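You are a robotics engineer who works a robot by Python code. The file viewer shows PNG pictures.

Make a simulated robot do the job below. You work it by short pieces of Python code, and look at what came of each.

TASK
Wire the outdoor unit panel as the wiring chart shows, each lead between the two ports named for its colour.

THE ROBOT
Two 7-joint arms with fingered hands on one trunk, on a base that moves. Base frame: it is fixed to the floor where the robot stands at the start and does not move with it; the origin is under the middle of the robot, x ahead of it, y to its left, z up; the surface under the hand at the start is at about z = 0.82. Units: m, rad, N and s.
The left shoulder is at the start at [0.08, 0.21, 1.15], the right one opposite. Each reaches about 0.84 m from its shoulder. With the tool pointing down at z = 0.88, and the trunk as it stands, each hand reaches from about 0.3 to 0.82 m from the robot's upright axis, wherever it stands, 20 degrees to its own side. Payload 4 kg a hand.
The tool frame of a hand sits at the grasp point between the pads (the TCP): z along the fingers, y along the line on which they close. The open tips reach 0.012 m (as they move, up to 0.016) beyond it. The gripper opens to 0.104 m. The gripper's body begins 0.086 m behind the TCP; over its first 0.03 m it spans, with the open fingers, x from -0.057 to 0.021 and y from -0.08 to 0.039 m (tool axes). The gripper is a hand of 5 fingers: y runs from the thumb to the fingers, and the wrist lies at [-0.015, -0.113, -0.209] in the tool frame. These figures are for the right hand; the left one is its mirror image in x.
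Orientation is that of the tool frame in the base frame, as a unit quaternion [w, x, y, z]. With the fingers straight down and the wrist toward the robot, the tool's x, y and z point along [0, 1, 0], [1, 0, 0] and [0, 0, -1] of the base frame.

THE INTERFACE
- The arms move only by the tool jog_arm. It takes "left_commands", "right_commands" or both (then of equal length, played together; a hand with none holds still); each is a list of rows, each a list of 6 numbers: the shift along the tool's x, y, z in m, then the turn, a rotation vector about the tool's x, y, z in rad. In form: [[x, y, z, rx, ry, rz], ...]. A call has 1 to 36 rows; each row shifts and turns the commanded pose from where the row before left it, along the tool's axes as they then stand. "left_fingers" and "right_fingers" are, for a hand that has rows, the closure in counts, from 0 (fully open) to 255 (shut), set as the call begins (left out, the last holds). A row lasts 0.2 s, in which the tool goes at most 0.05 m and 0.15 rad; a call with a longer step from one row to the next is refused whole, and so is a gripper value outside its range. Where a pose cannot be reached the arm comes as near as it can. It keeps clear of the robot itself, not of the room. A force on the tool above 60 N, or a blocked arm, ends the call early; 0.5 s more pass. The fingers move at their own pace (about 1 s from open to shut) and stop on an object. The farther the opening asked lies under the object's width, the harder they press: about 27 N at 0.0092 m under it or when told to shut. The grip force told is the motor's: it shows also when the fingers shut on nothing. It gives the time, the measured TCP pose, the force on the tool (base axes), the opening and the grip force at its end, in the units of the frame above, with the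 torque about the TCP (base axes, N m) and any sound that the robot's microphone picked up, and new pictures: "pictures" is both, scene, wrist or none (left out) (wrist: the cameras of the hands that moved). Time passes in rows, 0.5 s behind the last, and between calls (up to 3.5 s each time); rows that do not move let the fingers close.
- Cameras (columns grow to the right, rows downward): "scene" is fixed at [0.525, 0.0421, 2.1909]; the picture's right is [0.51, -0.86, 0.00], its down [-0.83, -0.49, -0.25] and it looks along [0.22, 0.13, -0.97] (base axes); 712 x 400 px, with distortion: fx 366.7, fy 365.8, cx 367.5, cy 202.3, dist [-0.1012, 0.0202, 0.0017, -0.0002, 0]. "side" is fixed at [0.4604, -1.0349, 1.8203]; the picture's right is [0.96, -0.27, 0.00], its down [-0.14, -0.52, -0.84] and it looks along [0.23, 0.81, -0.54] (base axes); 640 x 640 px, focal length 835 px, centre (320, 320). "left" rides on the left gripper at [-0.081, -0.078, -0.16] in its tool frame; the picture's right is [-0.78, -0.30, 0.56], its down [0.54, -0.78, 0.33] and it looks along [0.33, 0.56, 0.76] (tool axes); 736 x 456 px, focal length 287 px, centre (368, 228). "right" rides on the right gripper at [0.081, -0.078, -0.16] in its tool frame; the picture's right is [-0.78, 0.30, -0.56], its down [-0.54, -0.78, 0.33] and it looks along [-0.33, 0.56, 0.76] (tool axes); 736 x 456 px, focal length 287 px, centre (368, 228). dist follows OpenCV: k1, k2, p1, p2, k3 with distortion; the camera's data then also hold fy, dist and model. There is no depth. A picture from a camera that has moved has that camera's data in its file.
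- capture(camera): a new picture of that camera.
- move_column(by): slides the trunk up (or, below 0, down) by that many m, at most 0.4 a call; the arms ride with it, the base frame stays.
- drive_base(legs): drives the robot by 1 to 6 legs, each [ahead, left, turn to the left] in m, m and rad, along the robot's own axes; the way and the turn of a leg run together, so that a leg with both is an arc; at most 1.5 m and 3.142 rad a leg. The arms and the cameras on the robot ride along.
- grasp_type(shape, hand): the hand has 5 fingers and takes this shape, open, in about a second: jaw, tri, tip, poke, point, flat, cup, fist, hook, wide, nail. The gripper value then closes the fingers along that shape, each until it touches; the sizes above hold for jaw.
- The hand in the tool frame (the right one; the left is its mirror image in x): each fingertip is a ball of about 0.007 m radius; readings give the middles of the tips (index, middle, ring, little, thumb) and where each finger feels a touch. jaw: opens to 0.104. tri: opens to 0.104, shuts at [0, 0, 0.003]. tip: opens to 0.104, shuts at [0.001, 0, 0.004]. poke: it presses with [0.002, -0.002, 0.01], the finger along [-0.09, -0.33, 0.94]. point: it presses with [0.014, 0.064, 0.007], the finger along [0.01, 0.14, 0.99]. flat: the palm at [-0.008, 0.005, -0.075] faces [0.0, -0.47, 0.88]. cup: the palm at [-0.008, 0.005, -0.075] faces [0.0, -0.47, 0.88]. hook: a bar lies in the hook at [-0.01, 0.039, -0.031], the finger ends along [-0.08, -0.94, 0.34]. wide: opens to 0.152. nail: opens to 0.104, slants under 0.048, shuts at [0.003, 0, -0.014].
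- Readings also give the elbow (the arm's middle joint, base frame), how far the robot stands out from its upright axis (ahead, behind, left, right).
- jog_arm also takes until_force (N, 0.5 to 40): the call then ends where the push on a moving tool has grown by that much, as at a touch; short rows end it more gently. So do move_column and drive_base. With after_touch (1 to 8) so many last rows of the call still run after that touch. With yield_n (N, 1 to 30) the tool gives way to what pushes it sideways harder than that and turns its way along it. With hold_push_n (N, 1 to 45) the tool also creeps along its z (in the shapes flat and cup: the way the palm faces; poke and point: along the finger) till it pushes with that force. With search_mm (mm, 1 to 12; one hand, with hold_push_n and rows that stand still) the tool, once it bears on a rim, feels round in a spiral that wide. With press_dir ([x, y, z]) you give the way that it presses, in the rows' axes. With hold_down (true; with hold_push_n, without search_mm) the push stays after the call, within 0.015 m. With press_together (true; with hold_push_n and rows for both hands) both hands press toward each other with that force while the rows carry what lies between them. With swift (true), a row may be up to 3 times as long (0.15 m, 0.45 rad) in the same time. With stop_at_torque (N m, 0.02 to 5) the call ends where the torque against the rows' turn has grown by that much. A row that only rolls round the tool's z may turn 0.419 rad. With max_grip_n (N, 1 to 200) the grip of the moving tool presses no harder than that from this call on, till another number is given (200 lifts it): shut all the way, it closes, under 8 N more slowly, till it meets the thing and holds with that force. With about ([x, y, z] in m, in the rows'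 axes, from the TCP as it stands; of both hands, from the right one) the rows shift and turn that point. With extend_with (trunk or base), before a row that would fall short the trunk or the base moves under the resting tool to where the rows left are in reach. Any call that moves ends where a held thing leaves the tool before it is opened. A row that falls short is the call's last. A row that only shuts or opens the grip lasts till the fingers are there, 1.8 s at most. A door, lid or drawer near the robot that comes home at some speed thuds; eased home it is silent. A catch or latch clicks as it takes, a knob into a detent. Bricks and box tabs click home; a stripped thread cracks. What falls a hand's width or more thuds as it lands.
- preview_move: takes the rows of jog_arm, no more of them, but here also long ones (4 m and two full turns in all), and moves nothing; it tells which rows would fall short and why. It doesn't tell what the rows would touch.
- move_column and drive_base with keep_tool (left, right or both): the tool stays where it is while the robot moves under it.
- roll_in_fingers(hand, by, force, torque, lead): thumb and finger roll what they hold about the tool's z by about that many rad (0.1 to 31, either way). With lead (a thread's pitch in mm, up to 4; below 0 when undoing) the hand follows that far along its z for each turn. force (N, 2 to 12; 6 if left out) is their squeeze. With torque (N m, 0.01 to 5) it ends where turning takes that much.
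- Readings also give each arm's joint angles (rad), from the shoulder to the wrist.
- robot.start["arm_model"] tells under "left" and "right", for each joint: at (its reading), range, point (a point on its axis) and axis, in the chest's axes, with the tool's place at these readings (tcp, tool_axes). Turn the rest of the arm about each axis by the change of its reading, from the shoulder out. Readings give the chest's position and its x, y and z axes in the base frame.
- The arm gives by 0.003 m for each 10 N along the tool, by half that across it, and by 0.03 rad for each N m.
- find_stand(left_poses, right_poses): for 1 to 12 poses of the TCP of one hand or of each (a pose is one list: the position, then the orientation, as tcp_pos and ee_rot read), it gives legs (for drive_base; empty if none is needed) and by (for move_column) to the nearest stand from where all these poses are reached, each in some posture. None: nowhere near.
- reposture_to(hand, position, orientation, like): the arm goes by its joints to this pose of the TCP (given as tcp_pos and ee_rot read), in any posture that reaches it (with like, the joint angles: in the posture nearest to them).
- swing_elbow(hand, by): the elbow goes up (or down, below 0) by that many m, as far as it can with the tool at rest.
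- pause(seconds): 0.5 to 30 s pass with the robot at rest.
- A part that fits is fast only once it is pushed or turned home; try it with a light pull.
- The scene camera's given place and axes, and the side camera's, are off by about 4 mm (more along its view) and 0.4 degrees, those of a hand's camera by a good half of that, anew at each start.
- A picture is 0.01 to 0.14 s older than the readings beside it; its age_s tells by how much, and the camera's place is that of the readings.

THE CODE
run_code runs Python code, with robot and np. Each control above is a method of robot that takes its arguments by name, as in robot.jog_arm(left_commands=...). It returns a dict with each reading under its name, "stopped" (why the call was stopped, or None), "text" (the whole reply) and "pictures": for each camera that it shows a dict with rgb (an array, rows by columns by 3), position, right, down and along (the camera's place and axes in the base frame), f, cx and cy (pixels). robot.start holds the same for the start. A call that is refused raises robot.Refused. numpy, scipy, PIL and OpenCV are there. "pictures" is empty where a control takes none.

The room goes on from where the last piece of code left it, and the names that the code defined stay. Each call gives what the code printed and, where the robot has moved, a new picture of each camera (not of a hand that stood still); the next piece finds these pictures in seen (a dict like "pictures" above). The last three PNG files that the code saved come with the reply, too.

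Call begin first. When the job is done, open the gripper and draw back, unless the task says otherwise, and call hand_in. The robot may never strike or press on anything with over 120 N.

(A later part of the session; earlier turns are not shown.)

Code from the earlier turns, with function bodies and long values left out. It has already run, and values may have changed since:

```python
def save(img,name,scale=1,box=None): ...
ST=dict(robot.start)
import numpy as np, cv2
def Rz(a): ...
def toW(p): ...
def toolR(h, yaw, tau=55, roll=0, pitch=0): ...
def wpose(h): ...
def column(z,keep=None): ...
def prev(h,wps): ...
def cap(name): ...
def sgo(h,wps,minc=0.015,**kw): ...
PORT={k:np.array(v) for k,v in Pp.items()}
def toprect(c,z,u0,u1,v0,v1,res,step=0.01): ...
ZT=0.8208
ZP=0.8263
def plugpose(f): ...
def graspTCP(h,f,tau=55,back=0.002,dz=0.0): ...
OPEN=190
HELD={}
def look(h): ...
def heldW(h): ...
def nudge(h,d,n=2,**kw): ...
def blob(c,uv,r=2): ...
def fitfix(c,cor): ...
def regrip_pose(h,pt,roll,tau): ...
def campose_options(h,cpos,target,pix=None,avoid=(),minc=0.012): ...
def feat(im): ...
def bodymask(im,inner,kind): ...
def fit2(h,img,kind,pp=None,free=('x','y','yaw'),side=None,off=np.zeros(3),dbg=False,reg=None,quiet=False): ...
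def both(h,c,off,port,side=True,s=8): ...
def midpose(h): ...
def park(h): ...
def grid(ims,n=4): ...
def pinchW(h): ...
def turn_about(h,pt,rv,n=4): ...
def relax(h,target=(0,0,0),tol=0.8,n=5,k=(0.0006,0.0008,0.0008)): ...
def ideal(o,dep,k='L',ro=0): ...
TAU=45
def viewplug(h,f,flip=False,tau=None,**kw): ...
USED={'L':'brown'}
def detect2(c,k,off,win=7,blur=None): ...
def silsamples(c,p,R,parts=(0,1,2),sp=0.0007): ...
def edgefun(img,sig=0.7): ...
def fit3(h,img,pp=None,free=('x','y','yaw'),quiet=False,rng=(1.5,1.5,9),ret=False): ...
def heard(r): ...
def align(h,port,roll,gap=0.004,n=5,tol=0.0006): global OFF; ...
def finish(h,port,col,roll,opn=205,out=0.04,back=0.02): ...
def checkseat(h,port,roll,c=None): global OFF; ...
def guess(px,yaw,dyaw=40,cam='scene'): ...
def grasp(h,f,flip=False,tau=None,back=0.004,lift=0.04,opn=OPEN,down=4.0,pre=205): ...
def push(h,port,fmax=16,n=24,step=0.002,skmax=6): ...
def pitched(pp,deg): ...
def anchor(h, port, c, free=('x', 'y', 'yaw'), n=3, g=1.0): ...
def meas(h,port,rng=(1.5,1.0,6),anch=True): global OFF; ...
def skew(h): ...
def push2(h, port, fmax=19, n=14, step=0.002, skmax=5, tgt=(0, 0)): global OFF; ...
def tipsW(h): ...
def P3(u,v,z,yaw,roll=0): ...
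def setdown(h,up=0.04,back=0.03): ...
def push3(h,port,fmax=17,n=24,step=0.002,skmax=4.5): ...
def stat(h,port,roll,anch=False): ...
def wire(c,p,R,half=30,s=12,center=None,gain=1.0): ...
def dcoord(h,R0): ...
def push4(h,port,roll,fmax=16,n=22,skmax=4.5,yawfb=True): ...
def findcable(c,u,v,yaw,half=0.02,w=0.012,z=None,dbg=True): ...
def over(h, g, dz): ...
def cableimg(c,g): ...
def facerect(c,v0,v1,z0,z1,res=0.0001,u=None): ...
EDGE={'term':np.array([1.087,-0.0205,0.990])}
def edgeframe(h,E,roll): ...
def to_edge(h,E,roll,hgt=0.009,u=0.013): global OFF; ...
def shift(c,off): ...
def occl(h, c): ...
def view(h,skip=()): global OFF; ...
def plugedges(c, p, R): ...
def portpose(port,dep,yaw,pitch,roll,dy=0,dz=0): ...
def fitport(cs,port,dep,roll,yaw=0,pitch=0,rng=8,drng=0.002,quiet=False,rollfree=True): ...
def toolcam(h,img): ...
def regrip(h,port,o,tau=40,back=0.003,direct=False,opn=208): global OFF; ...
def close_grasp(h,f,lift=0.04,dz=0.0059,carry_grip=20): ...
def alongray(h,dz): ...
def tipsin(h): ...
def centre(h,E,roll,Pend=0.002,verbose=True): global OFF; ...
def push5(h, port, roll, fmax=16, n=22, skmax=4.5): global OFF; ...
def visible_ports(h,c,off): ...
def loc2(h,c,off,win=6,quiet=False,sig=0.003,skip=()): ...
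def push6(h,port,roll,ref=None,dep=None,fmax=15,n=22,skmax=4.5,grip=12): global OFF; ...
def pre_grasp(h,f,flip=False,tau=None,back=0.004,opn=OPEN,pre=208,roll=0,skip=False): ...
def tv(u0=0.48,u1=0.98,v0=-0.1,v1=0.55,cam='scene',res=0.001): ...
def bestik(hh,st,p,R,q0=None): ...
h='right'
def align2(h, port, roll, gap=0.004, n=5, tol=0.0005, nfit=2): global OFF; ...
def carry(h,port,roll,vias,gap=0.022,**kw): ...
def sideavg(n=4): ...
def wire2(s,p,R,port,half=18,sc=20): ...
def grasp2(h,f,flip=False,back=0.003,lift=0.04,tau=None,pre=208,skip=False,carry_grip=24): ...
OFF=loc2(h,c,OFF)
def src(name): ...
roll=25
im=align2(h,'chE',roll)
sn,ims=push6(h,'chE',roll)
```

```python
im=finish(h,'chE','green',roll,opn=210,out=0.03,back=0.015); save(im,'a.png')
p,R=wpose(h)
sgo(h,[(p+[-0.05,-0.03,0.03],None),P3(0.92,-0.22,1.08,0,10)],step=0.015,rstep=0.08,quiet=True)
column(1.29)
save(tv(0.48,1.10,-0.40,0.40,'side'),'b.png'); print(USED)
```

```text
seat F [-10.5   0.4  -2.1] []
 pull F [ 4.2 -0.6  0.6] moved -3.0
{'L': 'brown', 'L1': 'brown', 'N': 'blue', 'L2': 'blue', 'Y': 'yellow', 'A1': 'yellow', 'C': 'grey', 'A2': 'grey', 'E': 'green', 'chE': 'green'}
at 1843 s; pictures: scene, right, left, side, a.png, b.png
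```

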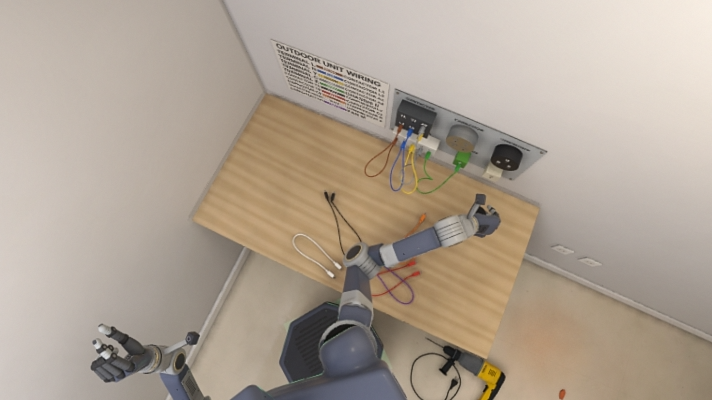

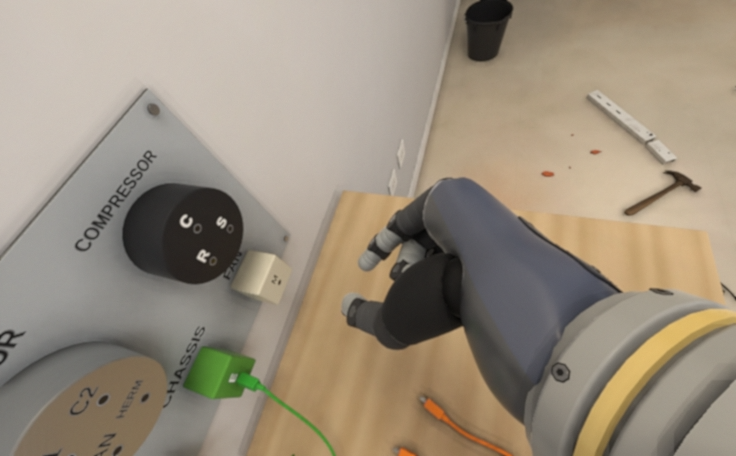

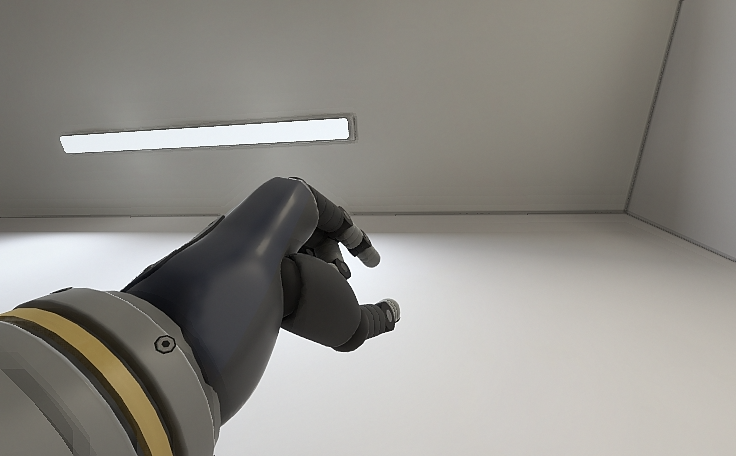

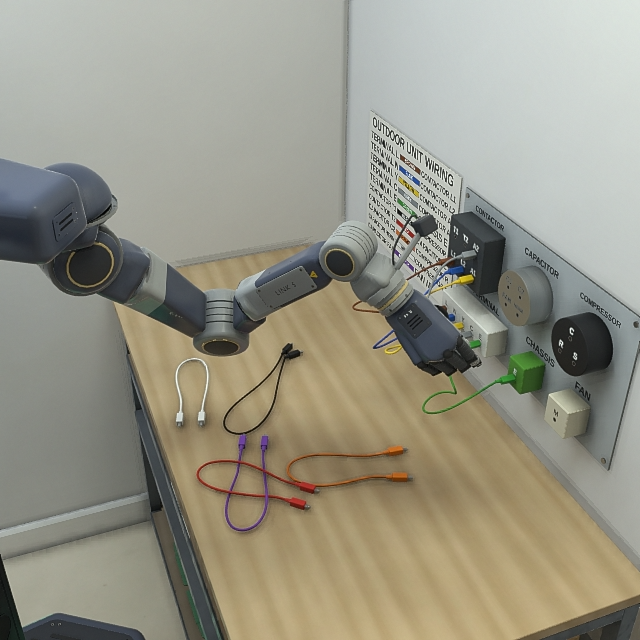

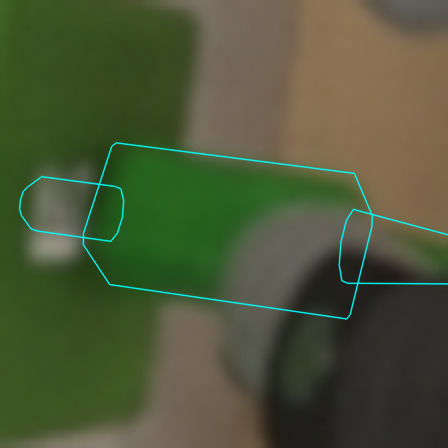

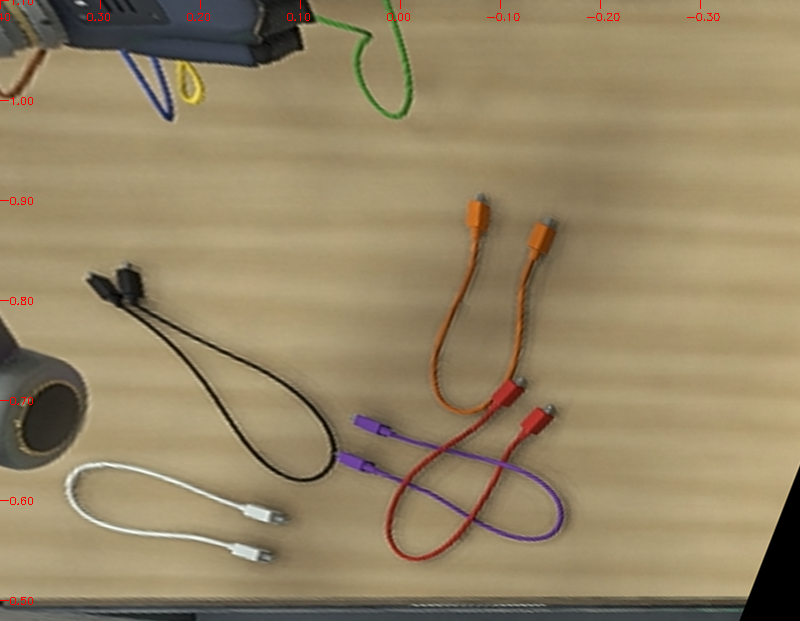

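```python
print(TAU, src('toolR')[1])
f=(0.68,-0.14,-45)
for y in (-45,-35):
    p,R=graspTCP(h,(f[0],f[1],y),45)
    print(y,prev(h,[(p+[0,0,0.05]-Rz(np.radians(y))@[0.045,0,0],R),(p,R)])['text'][:200])
for g in [(0.62,-0.40,-40),(0.66,-0.40,-30),(0.8,-0.42,-20),(1.0,-0.42,-10)]:
    p,R=graspTCP(h,g,45); print(g,prev(h,[(p+[0,0,0.04],R)])['text'][:150])
```

```text
45 def toolR(h,yaw,tau=55,roll=0,pitch=0):
    # W-frame tool orientation: plug axis at yaw (deg from +u), tool z tau deg below it, rolled about the plug axis (+: hand leans to the right)
    t=np.radians(tau); z=np.array([np.cos(t),0,-np.sin(t)]); y=np.array([0,-1.,0]) if h=='right' else np.array([0,1.,0])
    R=np.stack([np.cross(y,z),y,z],1)
    return Rz(np.radians(yaw))@Ry(np.radians(pitch))@Rx(np.radians(roll))@R
-45 every row is in reach
right fingertips at the last pose, as now bent (base frame): [[0.679, -0.085, 0.829], [0.658, -0.042, 0.859], [0.648, -0.03, 0.853], [0.639, -0.021, 0.849], [0.7, -0.058, 0.829]]
-35 every row is in reach
right fingertips at the last pose, as now bent (base frame): [[0.681, -0.087, 0.829], [0.653, -0.048, 0.859], [0.641, -0.038, 0.853], [0.631, -0.031, 0.849], [0.697, -0.057, 0.82
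(0.62, -0.4, -40) every row is in reach
right fingertips at the last pose, as now bent (base frame): [[0.647, -0.351, 0.868], [0.622, -0.31, 0.899], [0.611, -0.298, 0.8
(0.66, -0.4, -30) every row is in reach
right fingertips at the last pose, as now bent (base frame): [[0.689, -0.348, 0.868], [0.658, -0.312, 0.899], [0.644, -0.303, 0.
(0.8, -0.42, -20) every row is in reach
right fingertips at the last pose, as now bent (base frame): [[0.833, -0.355, 0.869], [0.796, -0.325, 0.899], [0.781, -0.318, 0.
(1.0, -0.42, -10) every row is in reach
right fingertips at the last pose, as now bent (base frame): [[1.034, -0.335, 0.869], [0.993, -0.312, 0.9], [0.977, -0.308, 0.89
at 1843 s; pictures: scene, side
```

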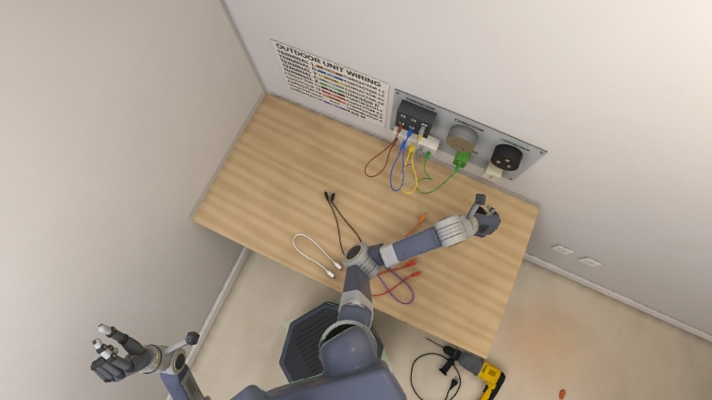

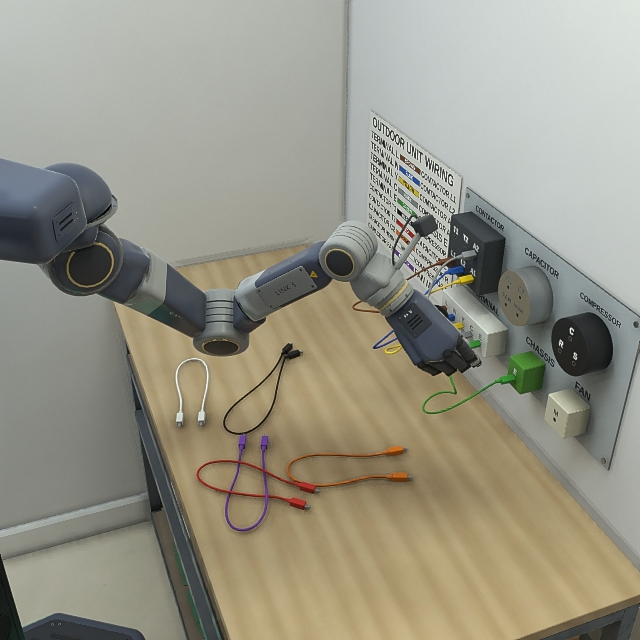

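```python
sgo(h,[P3(0.78,-0.2,1.0,-25,0)],quiet=True,fingers=OPEN)
f,c=viewplug(h,(0.68,-0.14,-45),tau=60)
print('q',ST[h+'_joint angles'],toW(ST[h+'_elbow']).round(2))
save(np.hstack([wire(c,*plugpose(f),half=40,s=5)]),'a.png')
save(toprect(c,ZP,0.52,0.80,-0.25,0.1,0.0005),'b.png')
```

```text
plug (0.6786, -0.1363, -44.7888)
q [1.054, -0.093, -0.379, 1.801, -0.822, -2.016, 2.567] [ 0.36 -0.02  0.99]
at 1848 s; pictures: scene, right, side, a.png, b.png
```

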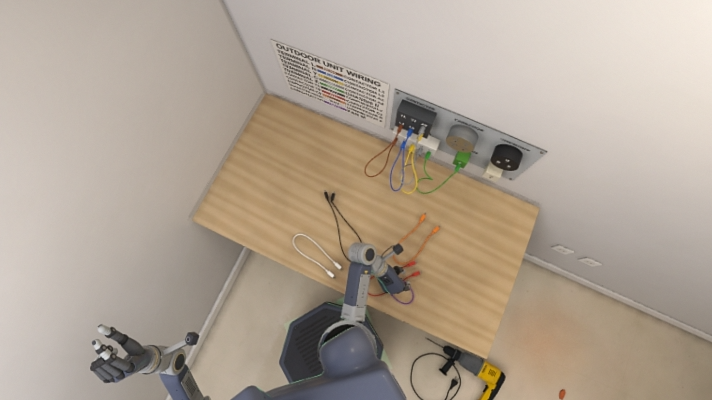

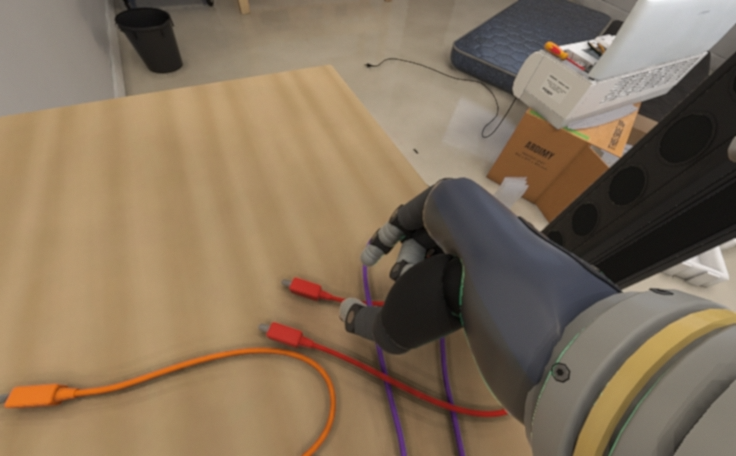

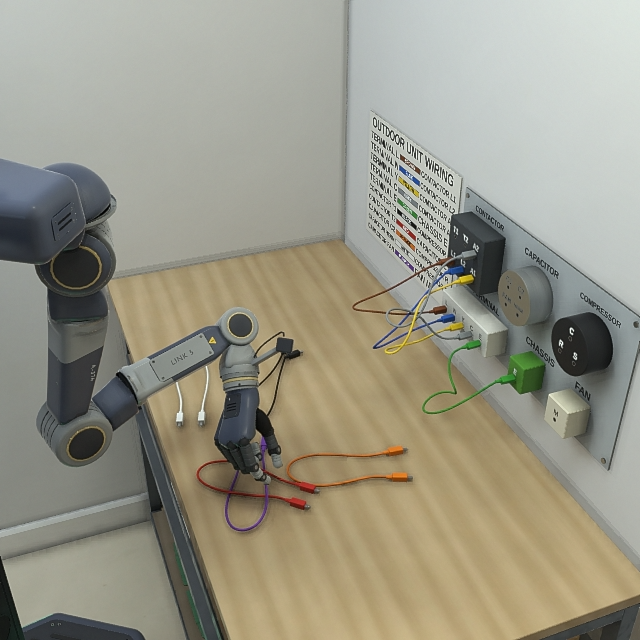

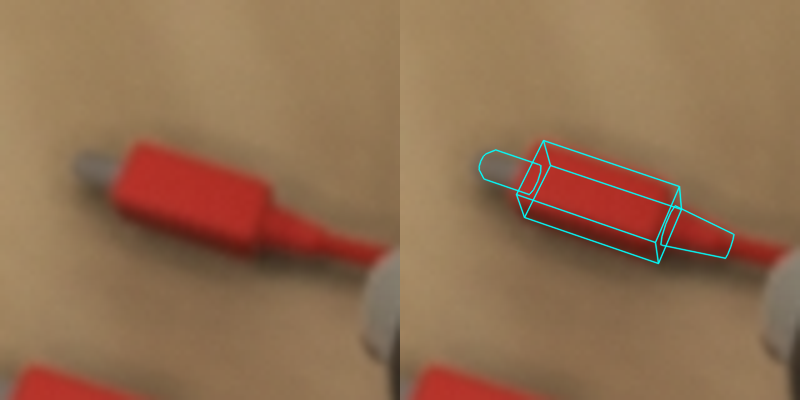

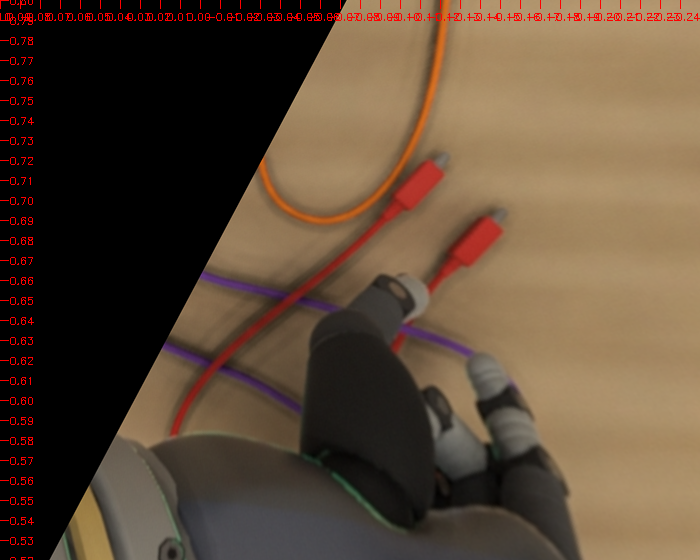

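```python
p,R=wpose(h)
sgo(h,[(p+[-0.05,-0.10,0.01],None)],quiet=True)
c=look(h)
save(toprect(c,ZT+0.004,0.52,0.74,-0.2,0.05,0.00028,0.02),'b.png')
```

```text
at 1850 s; pictures: scene, right, side, b.png
```

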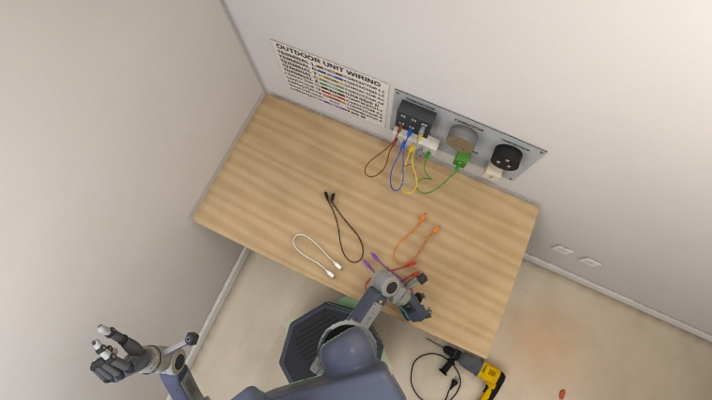

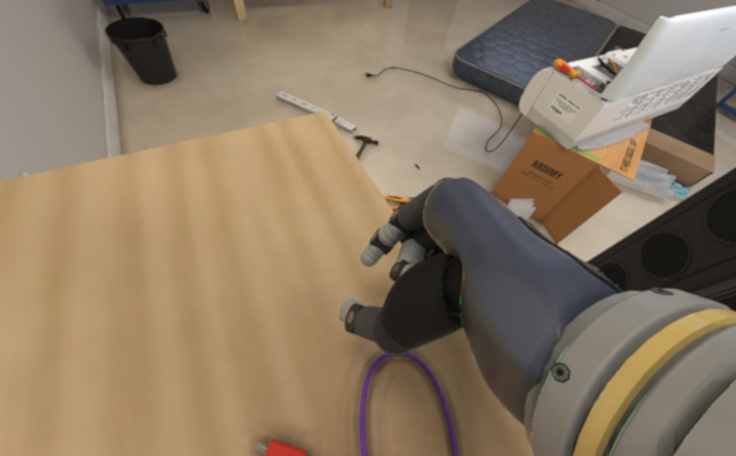

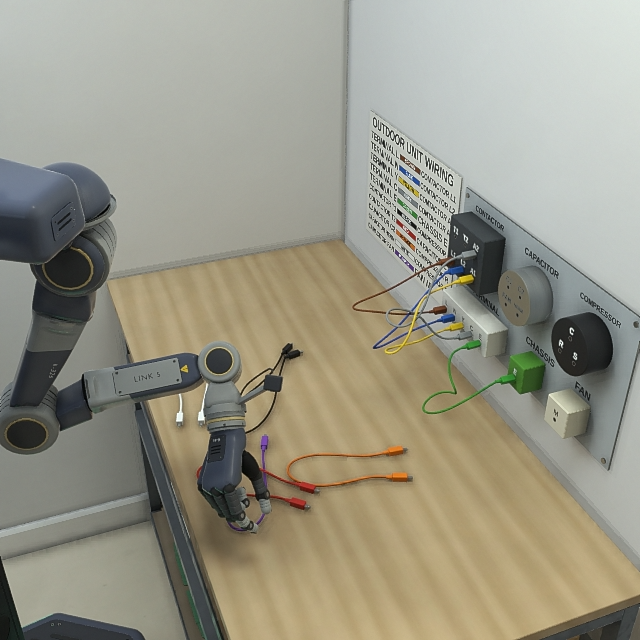

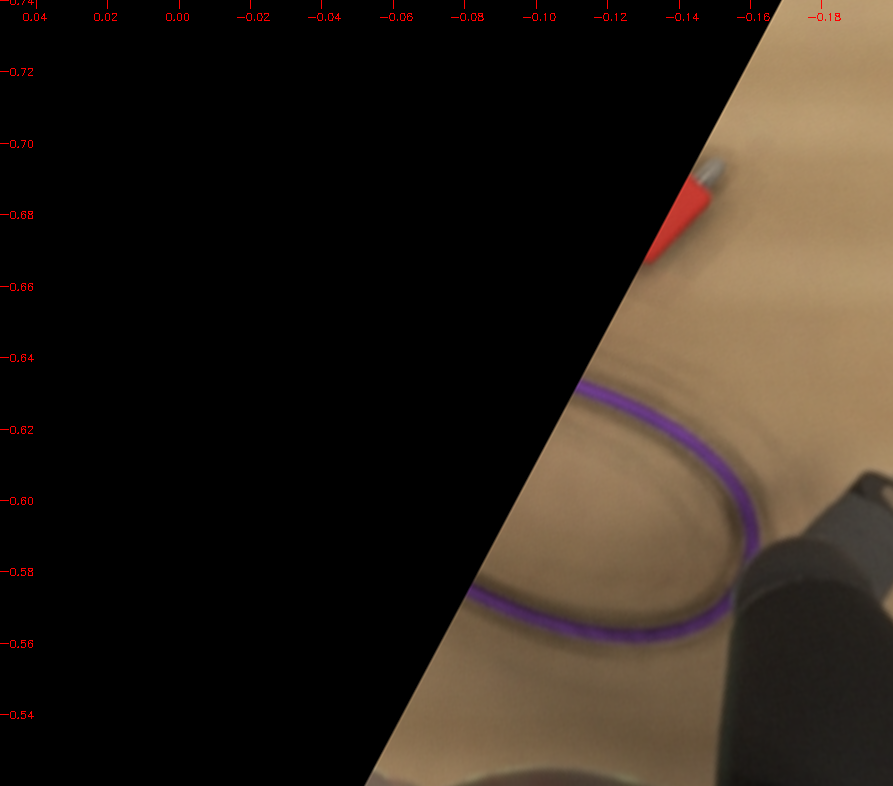

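```python
print(wpose(h)[0].round(3))
sgo(h,[(np.array([0.66,-0.05,0.93]),toolR(h,-20,60)),(np.array([0.60,0.03,0.90]),toolR(h,-20,60))],quiet=True)
c=look(h); print('q',ST[h+'_joint angles'],toW(ST[h+'_elbow']).round(2))
save(toprect(c,ZT+0.004,0.52,0.74,-0.2,0.05,0.00028,0.02),'b.png')
```

```text
[ 0.592 -0.203  0.891]
q [1.208, -0.316, -1.009, 1.911, -1.066, -2.012, 2.543] [ 0.3  -0.01  1.01]
at 1853 s; pictures: scene, right, side, b.png
```

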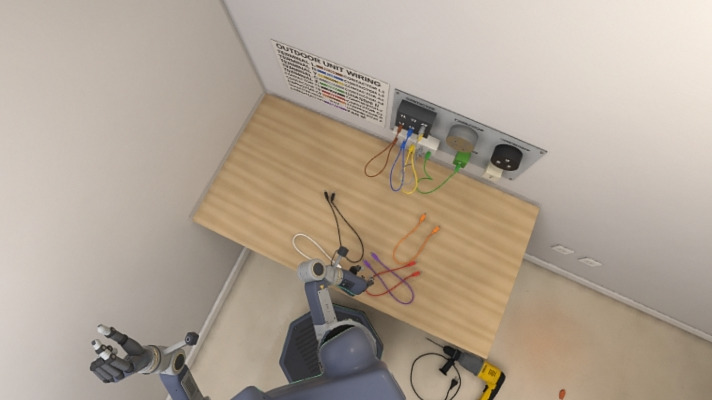

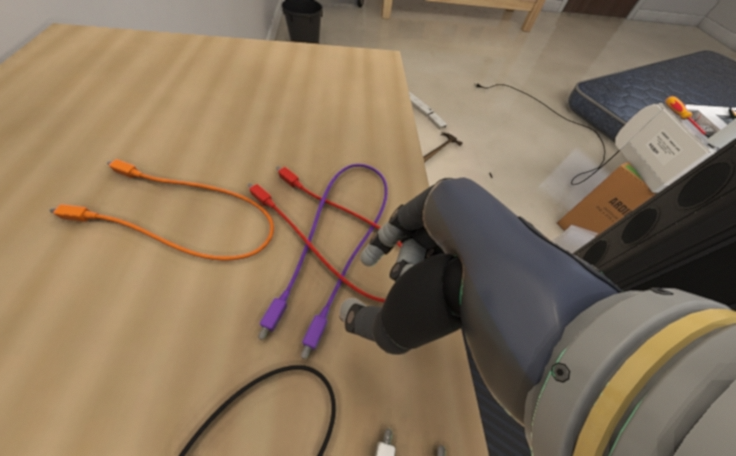

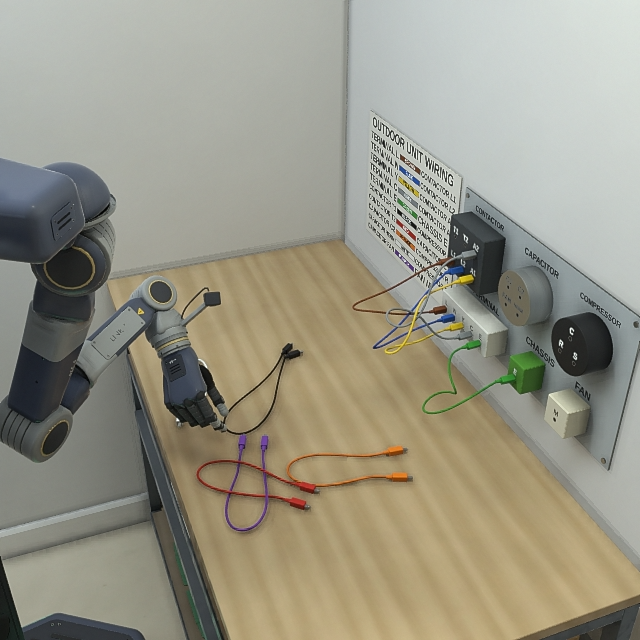

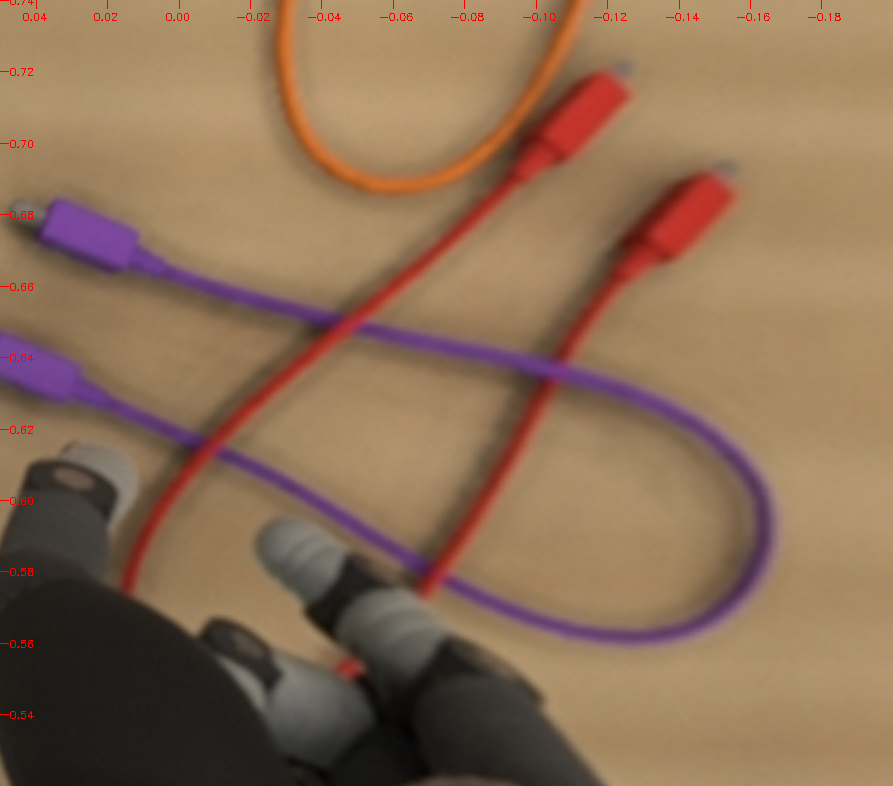

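```python
sgo(h,[(np.array([0.74,-0.03,0.93]),toolR(h,-10,60))],quiet=True)
f,c=viewplug(h,(0.885,-0.078,-7),tau=55)
save(wire(c,*plugpose(f),half=40,s=5),'a.png')
for g in [(0.86,0.0,10),(0.855,0.2,25),(0.855,0.45,45)]:
    p,R=graspTCP(h,g,55); print(g,prev(h,[(p+[0,0,0.04],R)])['text'][:30])
```

```text
plug (0.8826, -0.0776, -8.1283)
(0.86, 0.0, 10) every row is in reach
right fi
(0.855, 0.2, 25) every row is in reach
right fi
(0.855, 0.45, 45) every row is in reach
right fi
at 1856 s; pictures: scene, right, side, a.png
```

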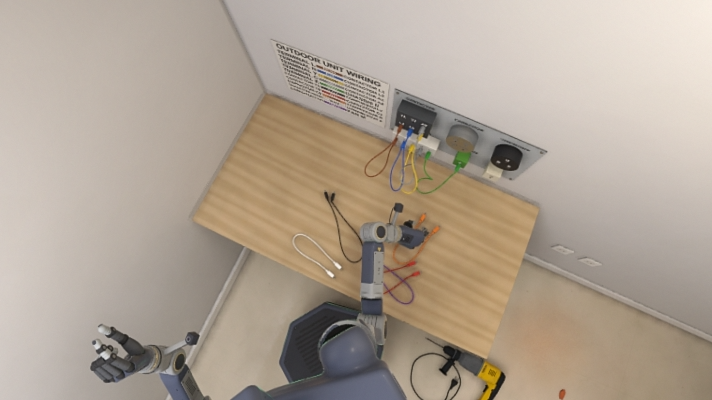

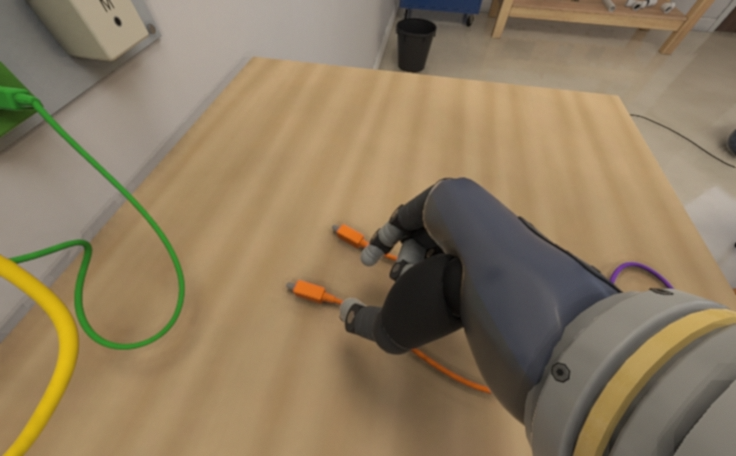

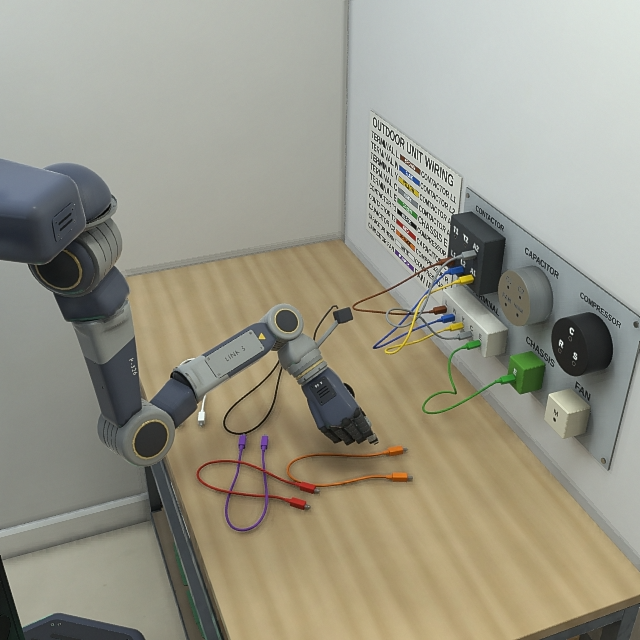

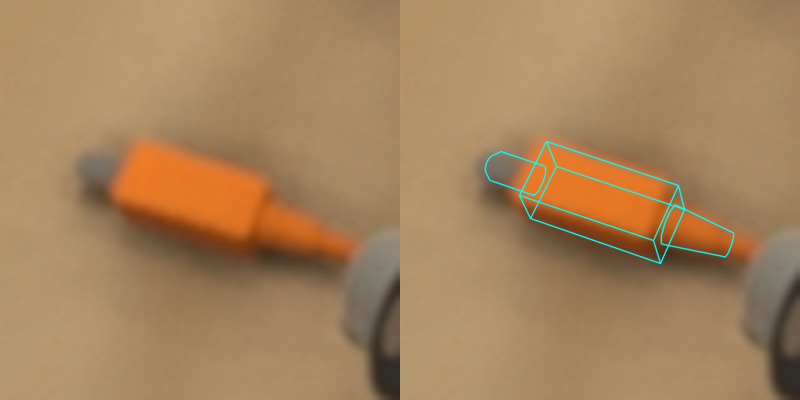

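```python
im=grasp2(h,f,back=0.002,tau=55); save(im,'a.png')
r=sgo(h,[over(h,(0.86,-0.03,5),0.04),over(h,(0.85,0.2,20),0.045),over(h,(0.86,0.36,35),0.04),over(h,(0.88,0.47,50),0.03)],step=0.015,rstep=0.06,quiet=True,minc=0.005)
c=look(h); HELD[h]=fit3(h,c['rgb']); print(tipsin(h),ST[h+'_gripper_opening'] if h+'_gripper_opening' in ST else '')
```

```text
touch 0.9/0.7N 1.5/2.6N {0: [-0.0, -1.0, -8.0], 4: [0.0, 2.0, -10.0]} tips z [8.7 9.9]
inhand fit {'x': -0.6, 'y': -3.4, 'yaw': 1.3}
fit3 {'x': 1.1, 'y': 0.5, 'yaw': -1.2} score 0.87 n=54
fit3 {'x': -0.1, 'y': 0.0, 'yaw': 0.7} score 0.90 n=58
e -0.8 F [0.1 0.3 1.6] g 11 tips in plug frame mm [[-2.9, -10.1, 3.1], [-4.4, 11.9, 3.8]]
Traceback (most recent call last):
  File "code198", line 2, in <module>
    r=sgo(h,[over(h,(0.86,-0.03,5),0.04),over(h,(0.85,0.2,20),0.045),over(h,(0.86,0.36,35),0.04),over(h,(0.88,0.47,50),0.03)],step=0.015,rstep=0.06,quiet=True,minc=0.005)
Exception: right hand would fall short: row 4 (row 4: joint 4 at its end (1 is at the shoulder); short by 0.006 m and 0.017 rad; the last pose is in reach with the trunk moved by -0.15 m; with extend_with the robot looks for a place from which the rows are in reach)
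at 1869 s; pictures: scene, right, side, a.png
```

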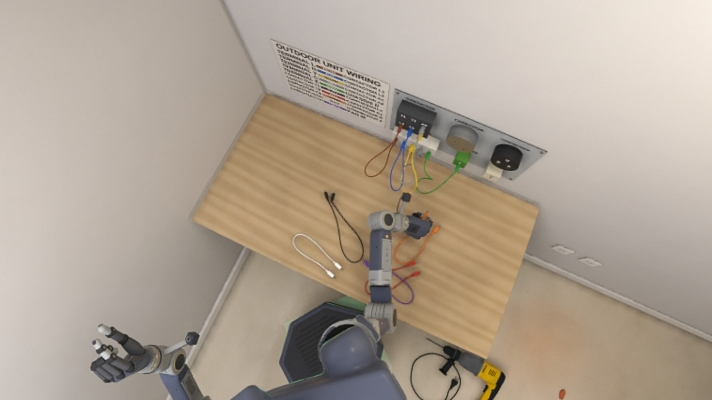

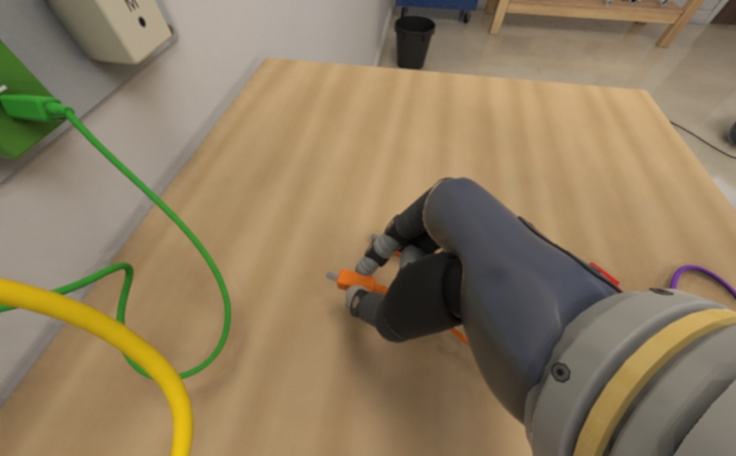

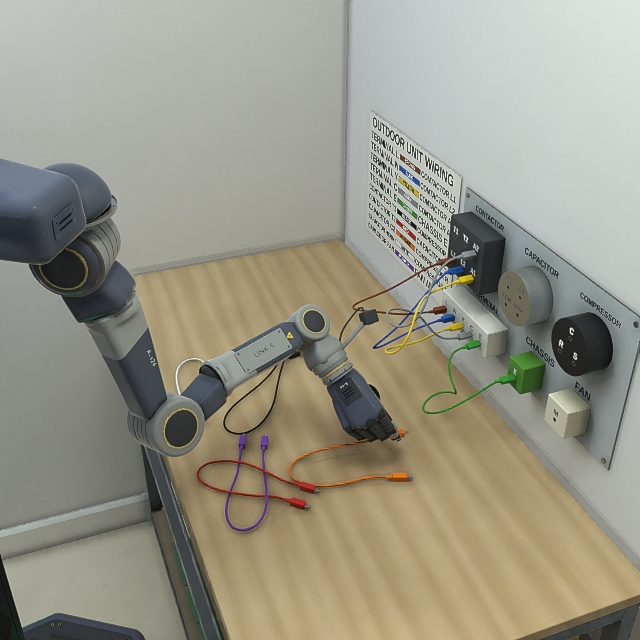

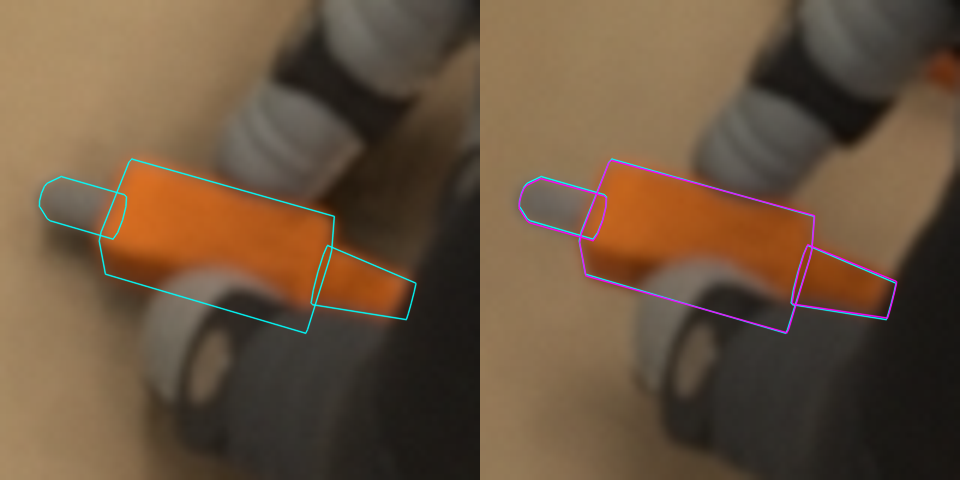

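```python
r=sgo(h,[over(h,(0.85,-0.03,5),0.04),over(h,(0.84,0.15,20),0.045),over(h,(0.85,0.32,35),0.045),over(h,(0.85,0.44,45),0.03)],step=0.015,rstep=0.06,quiet=True,minc=0.005)
c=look(h); HELD[h]=fit3(h,c['rgb']); print(tipsin(h),'q',ST[h+'_joint angles'])
```

```text
fit3 {'x': 1.3, 'y': 0.5, 'yaw': 1.6} score 0.84 n=54
[[-3.6, -9.7, 3.3], [-4.0, 11.5, 4.2]] q [0.119, 0.956, -0.904, 0.438, -0.161, -1.208, 2.532]
at 1878 s; pictures: scene, right, side
```

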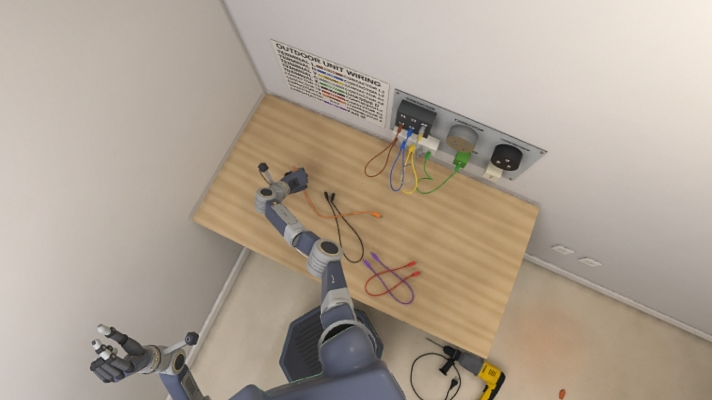

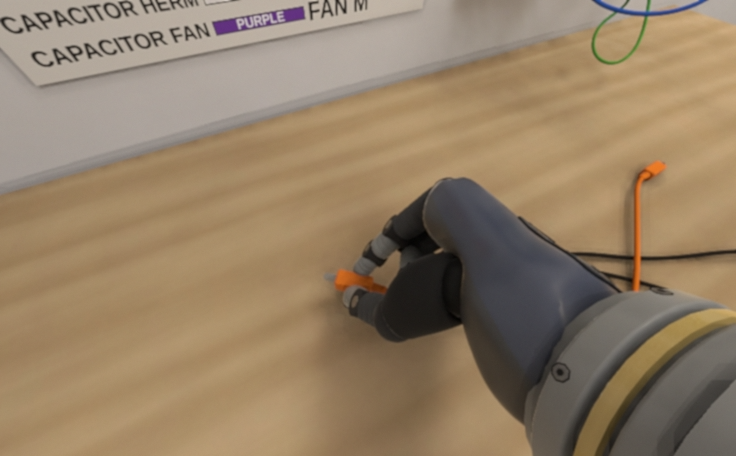

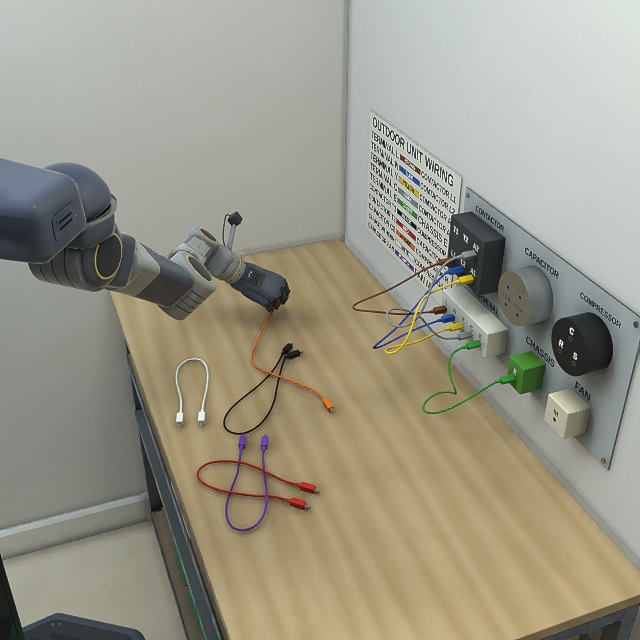

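```python
sgo(h,[over(h,(0.83,0.44,55),0.015)],step=0.008,rstep=0.05,quiet=True,minc=0.003)
setdown(h)
sgo(h,[(np.array([0.76,0.25,0.95]),toolR(h,20,55)),(np.array([0.72,0.0,0.94]),toolR(h,-25,60))],quiet=True,fingers=OPEN)
f,c=viewplug(h,(0.705,-0.107,-45),tau=60)
save(wire(c,*plugpose(f),half=40,s=5),'a.png')
```

```text
plug (0.7055, -0.1067, -45.1043)
at 1893 s; pictures: scene, right, side, a.png
```

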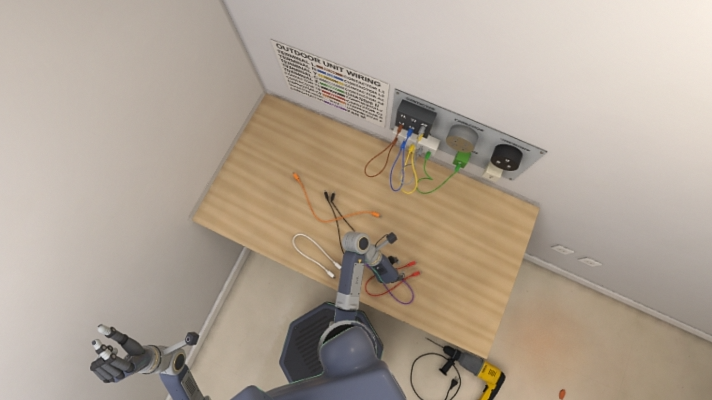

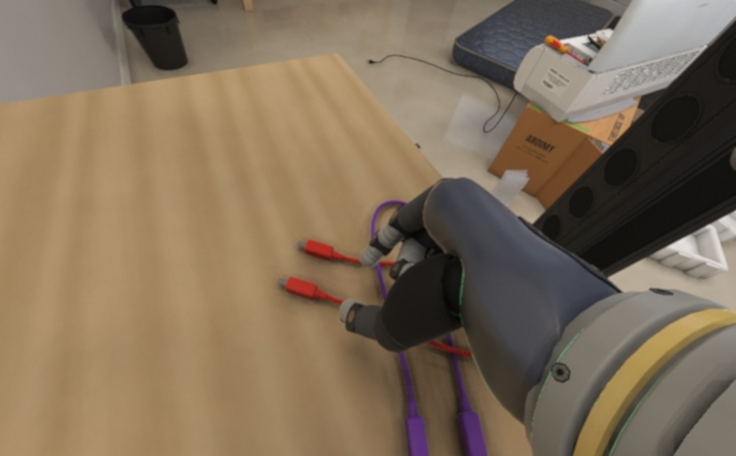

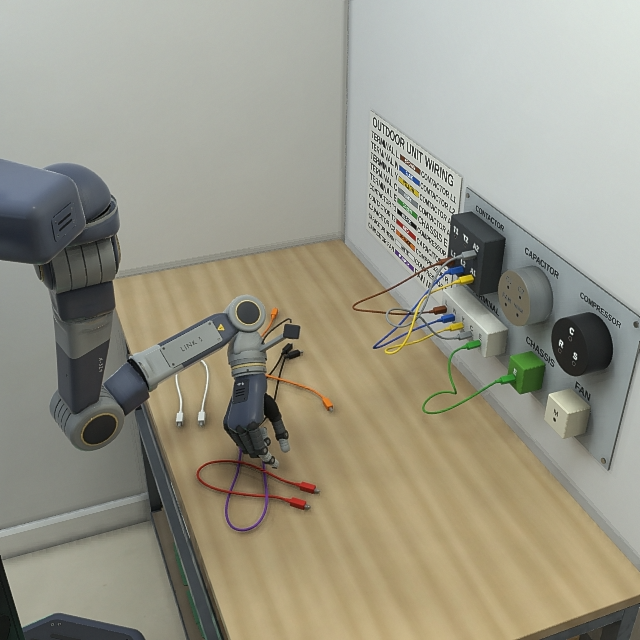

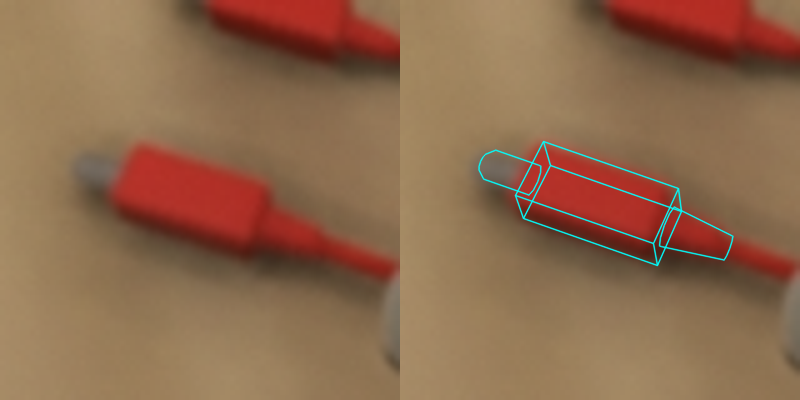

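```python
im=grasp2(h,f,back=0.002,tau=60,pre=211); save(im,'a.png')
print(ST[h+'_joint angles'])
for pt in [(0.72,-0.12,-35,0.15),(0.72,-0.14,-20,0.30),(0.74,-0.16,-10,0.43),(0.80,-0.25,-5,0.45)]:
    print(pt,prev(h,[over(h,pt[:3],pt[3])])['text'][:200].split('\n')[0])
```

```text
touch 1.3/1.0N 1.3/2.4N {4: [0.0, 2.0, -9.0]} tips z [8.3 8.6]
inhand fit {'x': 2.3, 'y': -0.3, 'yaw': 3.3}
fit3 {'x': 0.6, 'y': 0.6, 'yaw': -1.4} score 0.87 n=60
fit3 {'x': 0.3, 'y': -0.0, 'yaw': 1.7} score 0.91 n=59
e 1.8 F [-0.1  0.   1.2] g 11 tips in plug frame mm [[-3.4, -10.0, 3.9], [-3.3, 11.8, 3.0]]
[-0.4, 0.307, 1.368, 1.609, -1.11, -1.768, 2.388]
(0.72, -0.12, -35, 0.15) every row is in reach
(0.72, -0.14, -20, 0.3) every row is in reach
(0.74, -0.16, -10, 0.43) every row is in reach
(0.8, -0.25, -5, 0.45) every row is in reach
at 1905 s; pictures: scene, right, side, a.png
```

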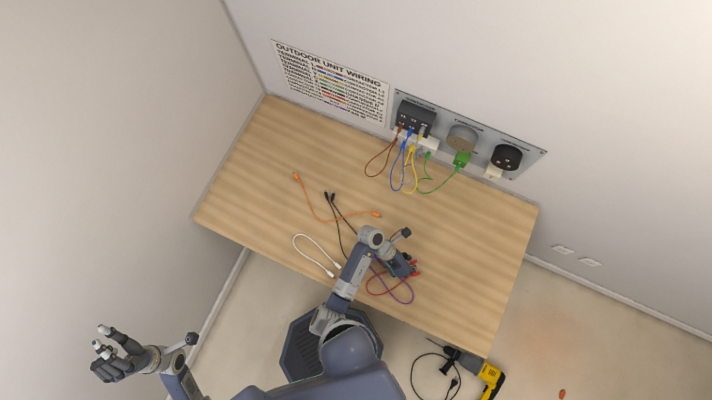

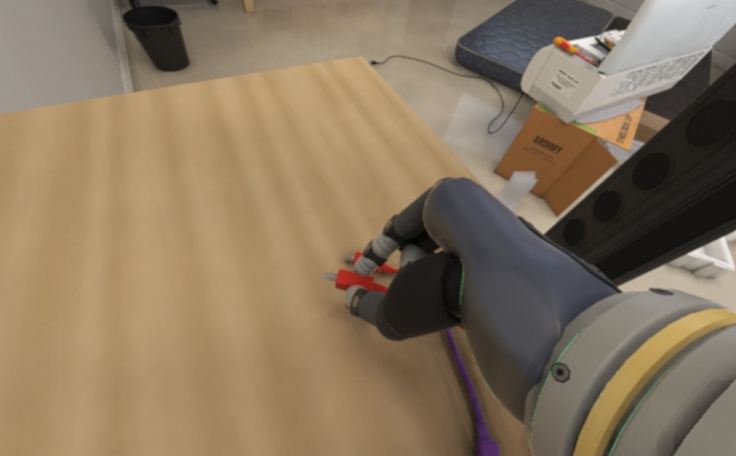

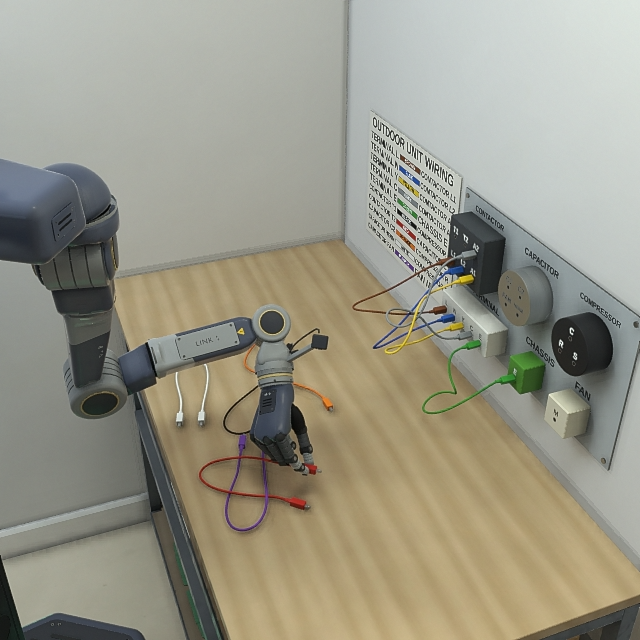

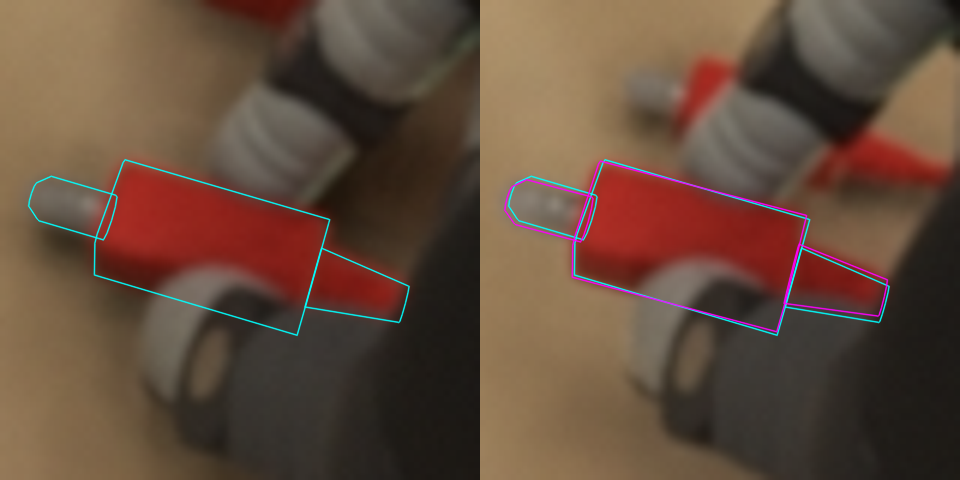

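```python
def sidecrop(box=(150,250,470,600),s=1.5):
    im=cap('side')['rgb']; x0,y0,x1,y1=box
    return cv2.resize(im[y0:y1,x0:x1],None,fx=s,fy=s,interpolation=cv2.INTER_CUBIC)
ims=[]
sgo(h,[over(h,(0.69,-0.09,-35),0.12)],step=0.012,quiet=True)
column(1.38)
ims.append(sidecrop())
sgo(h,[over(h,(0.69,-0.09,-25),0.31)],step=0.012,quiet=True); ims.append(sidecrop())
sgo(h,[over(h,(0.70,-0.10,-20),0.37)],step=0.008,quiet=True); ims.append(sidecrop())
save(np.hstack(ims),'a.png'); c=look(h); HELD[h]=fit3(h,c['rgb']); print(tipsin(h),'q',ST[h+'_joint angles'])
```

```text
fit3 {'x': 1.0, 'y': -0.4, 'yaw': -5.8} score 0.95 n=56
[[-2.8, -11.0, 3.7], [-3.6, 11.6, 4.3]] q [-0.257, 0.829, 1.112, 2.19, -1.623, -1.655, 1.339]
at 1915 s; pictures: scene, right, left, side, a.png
```

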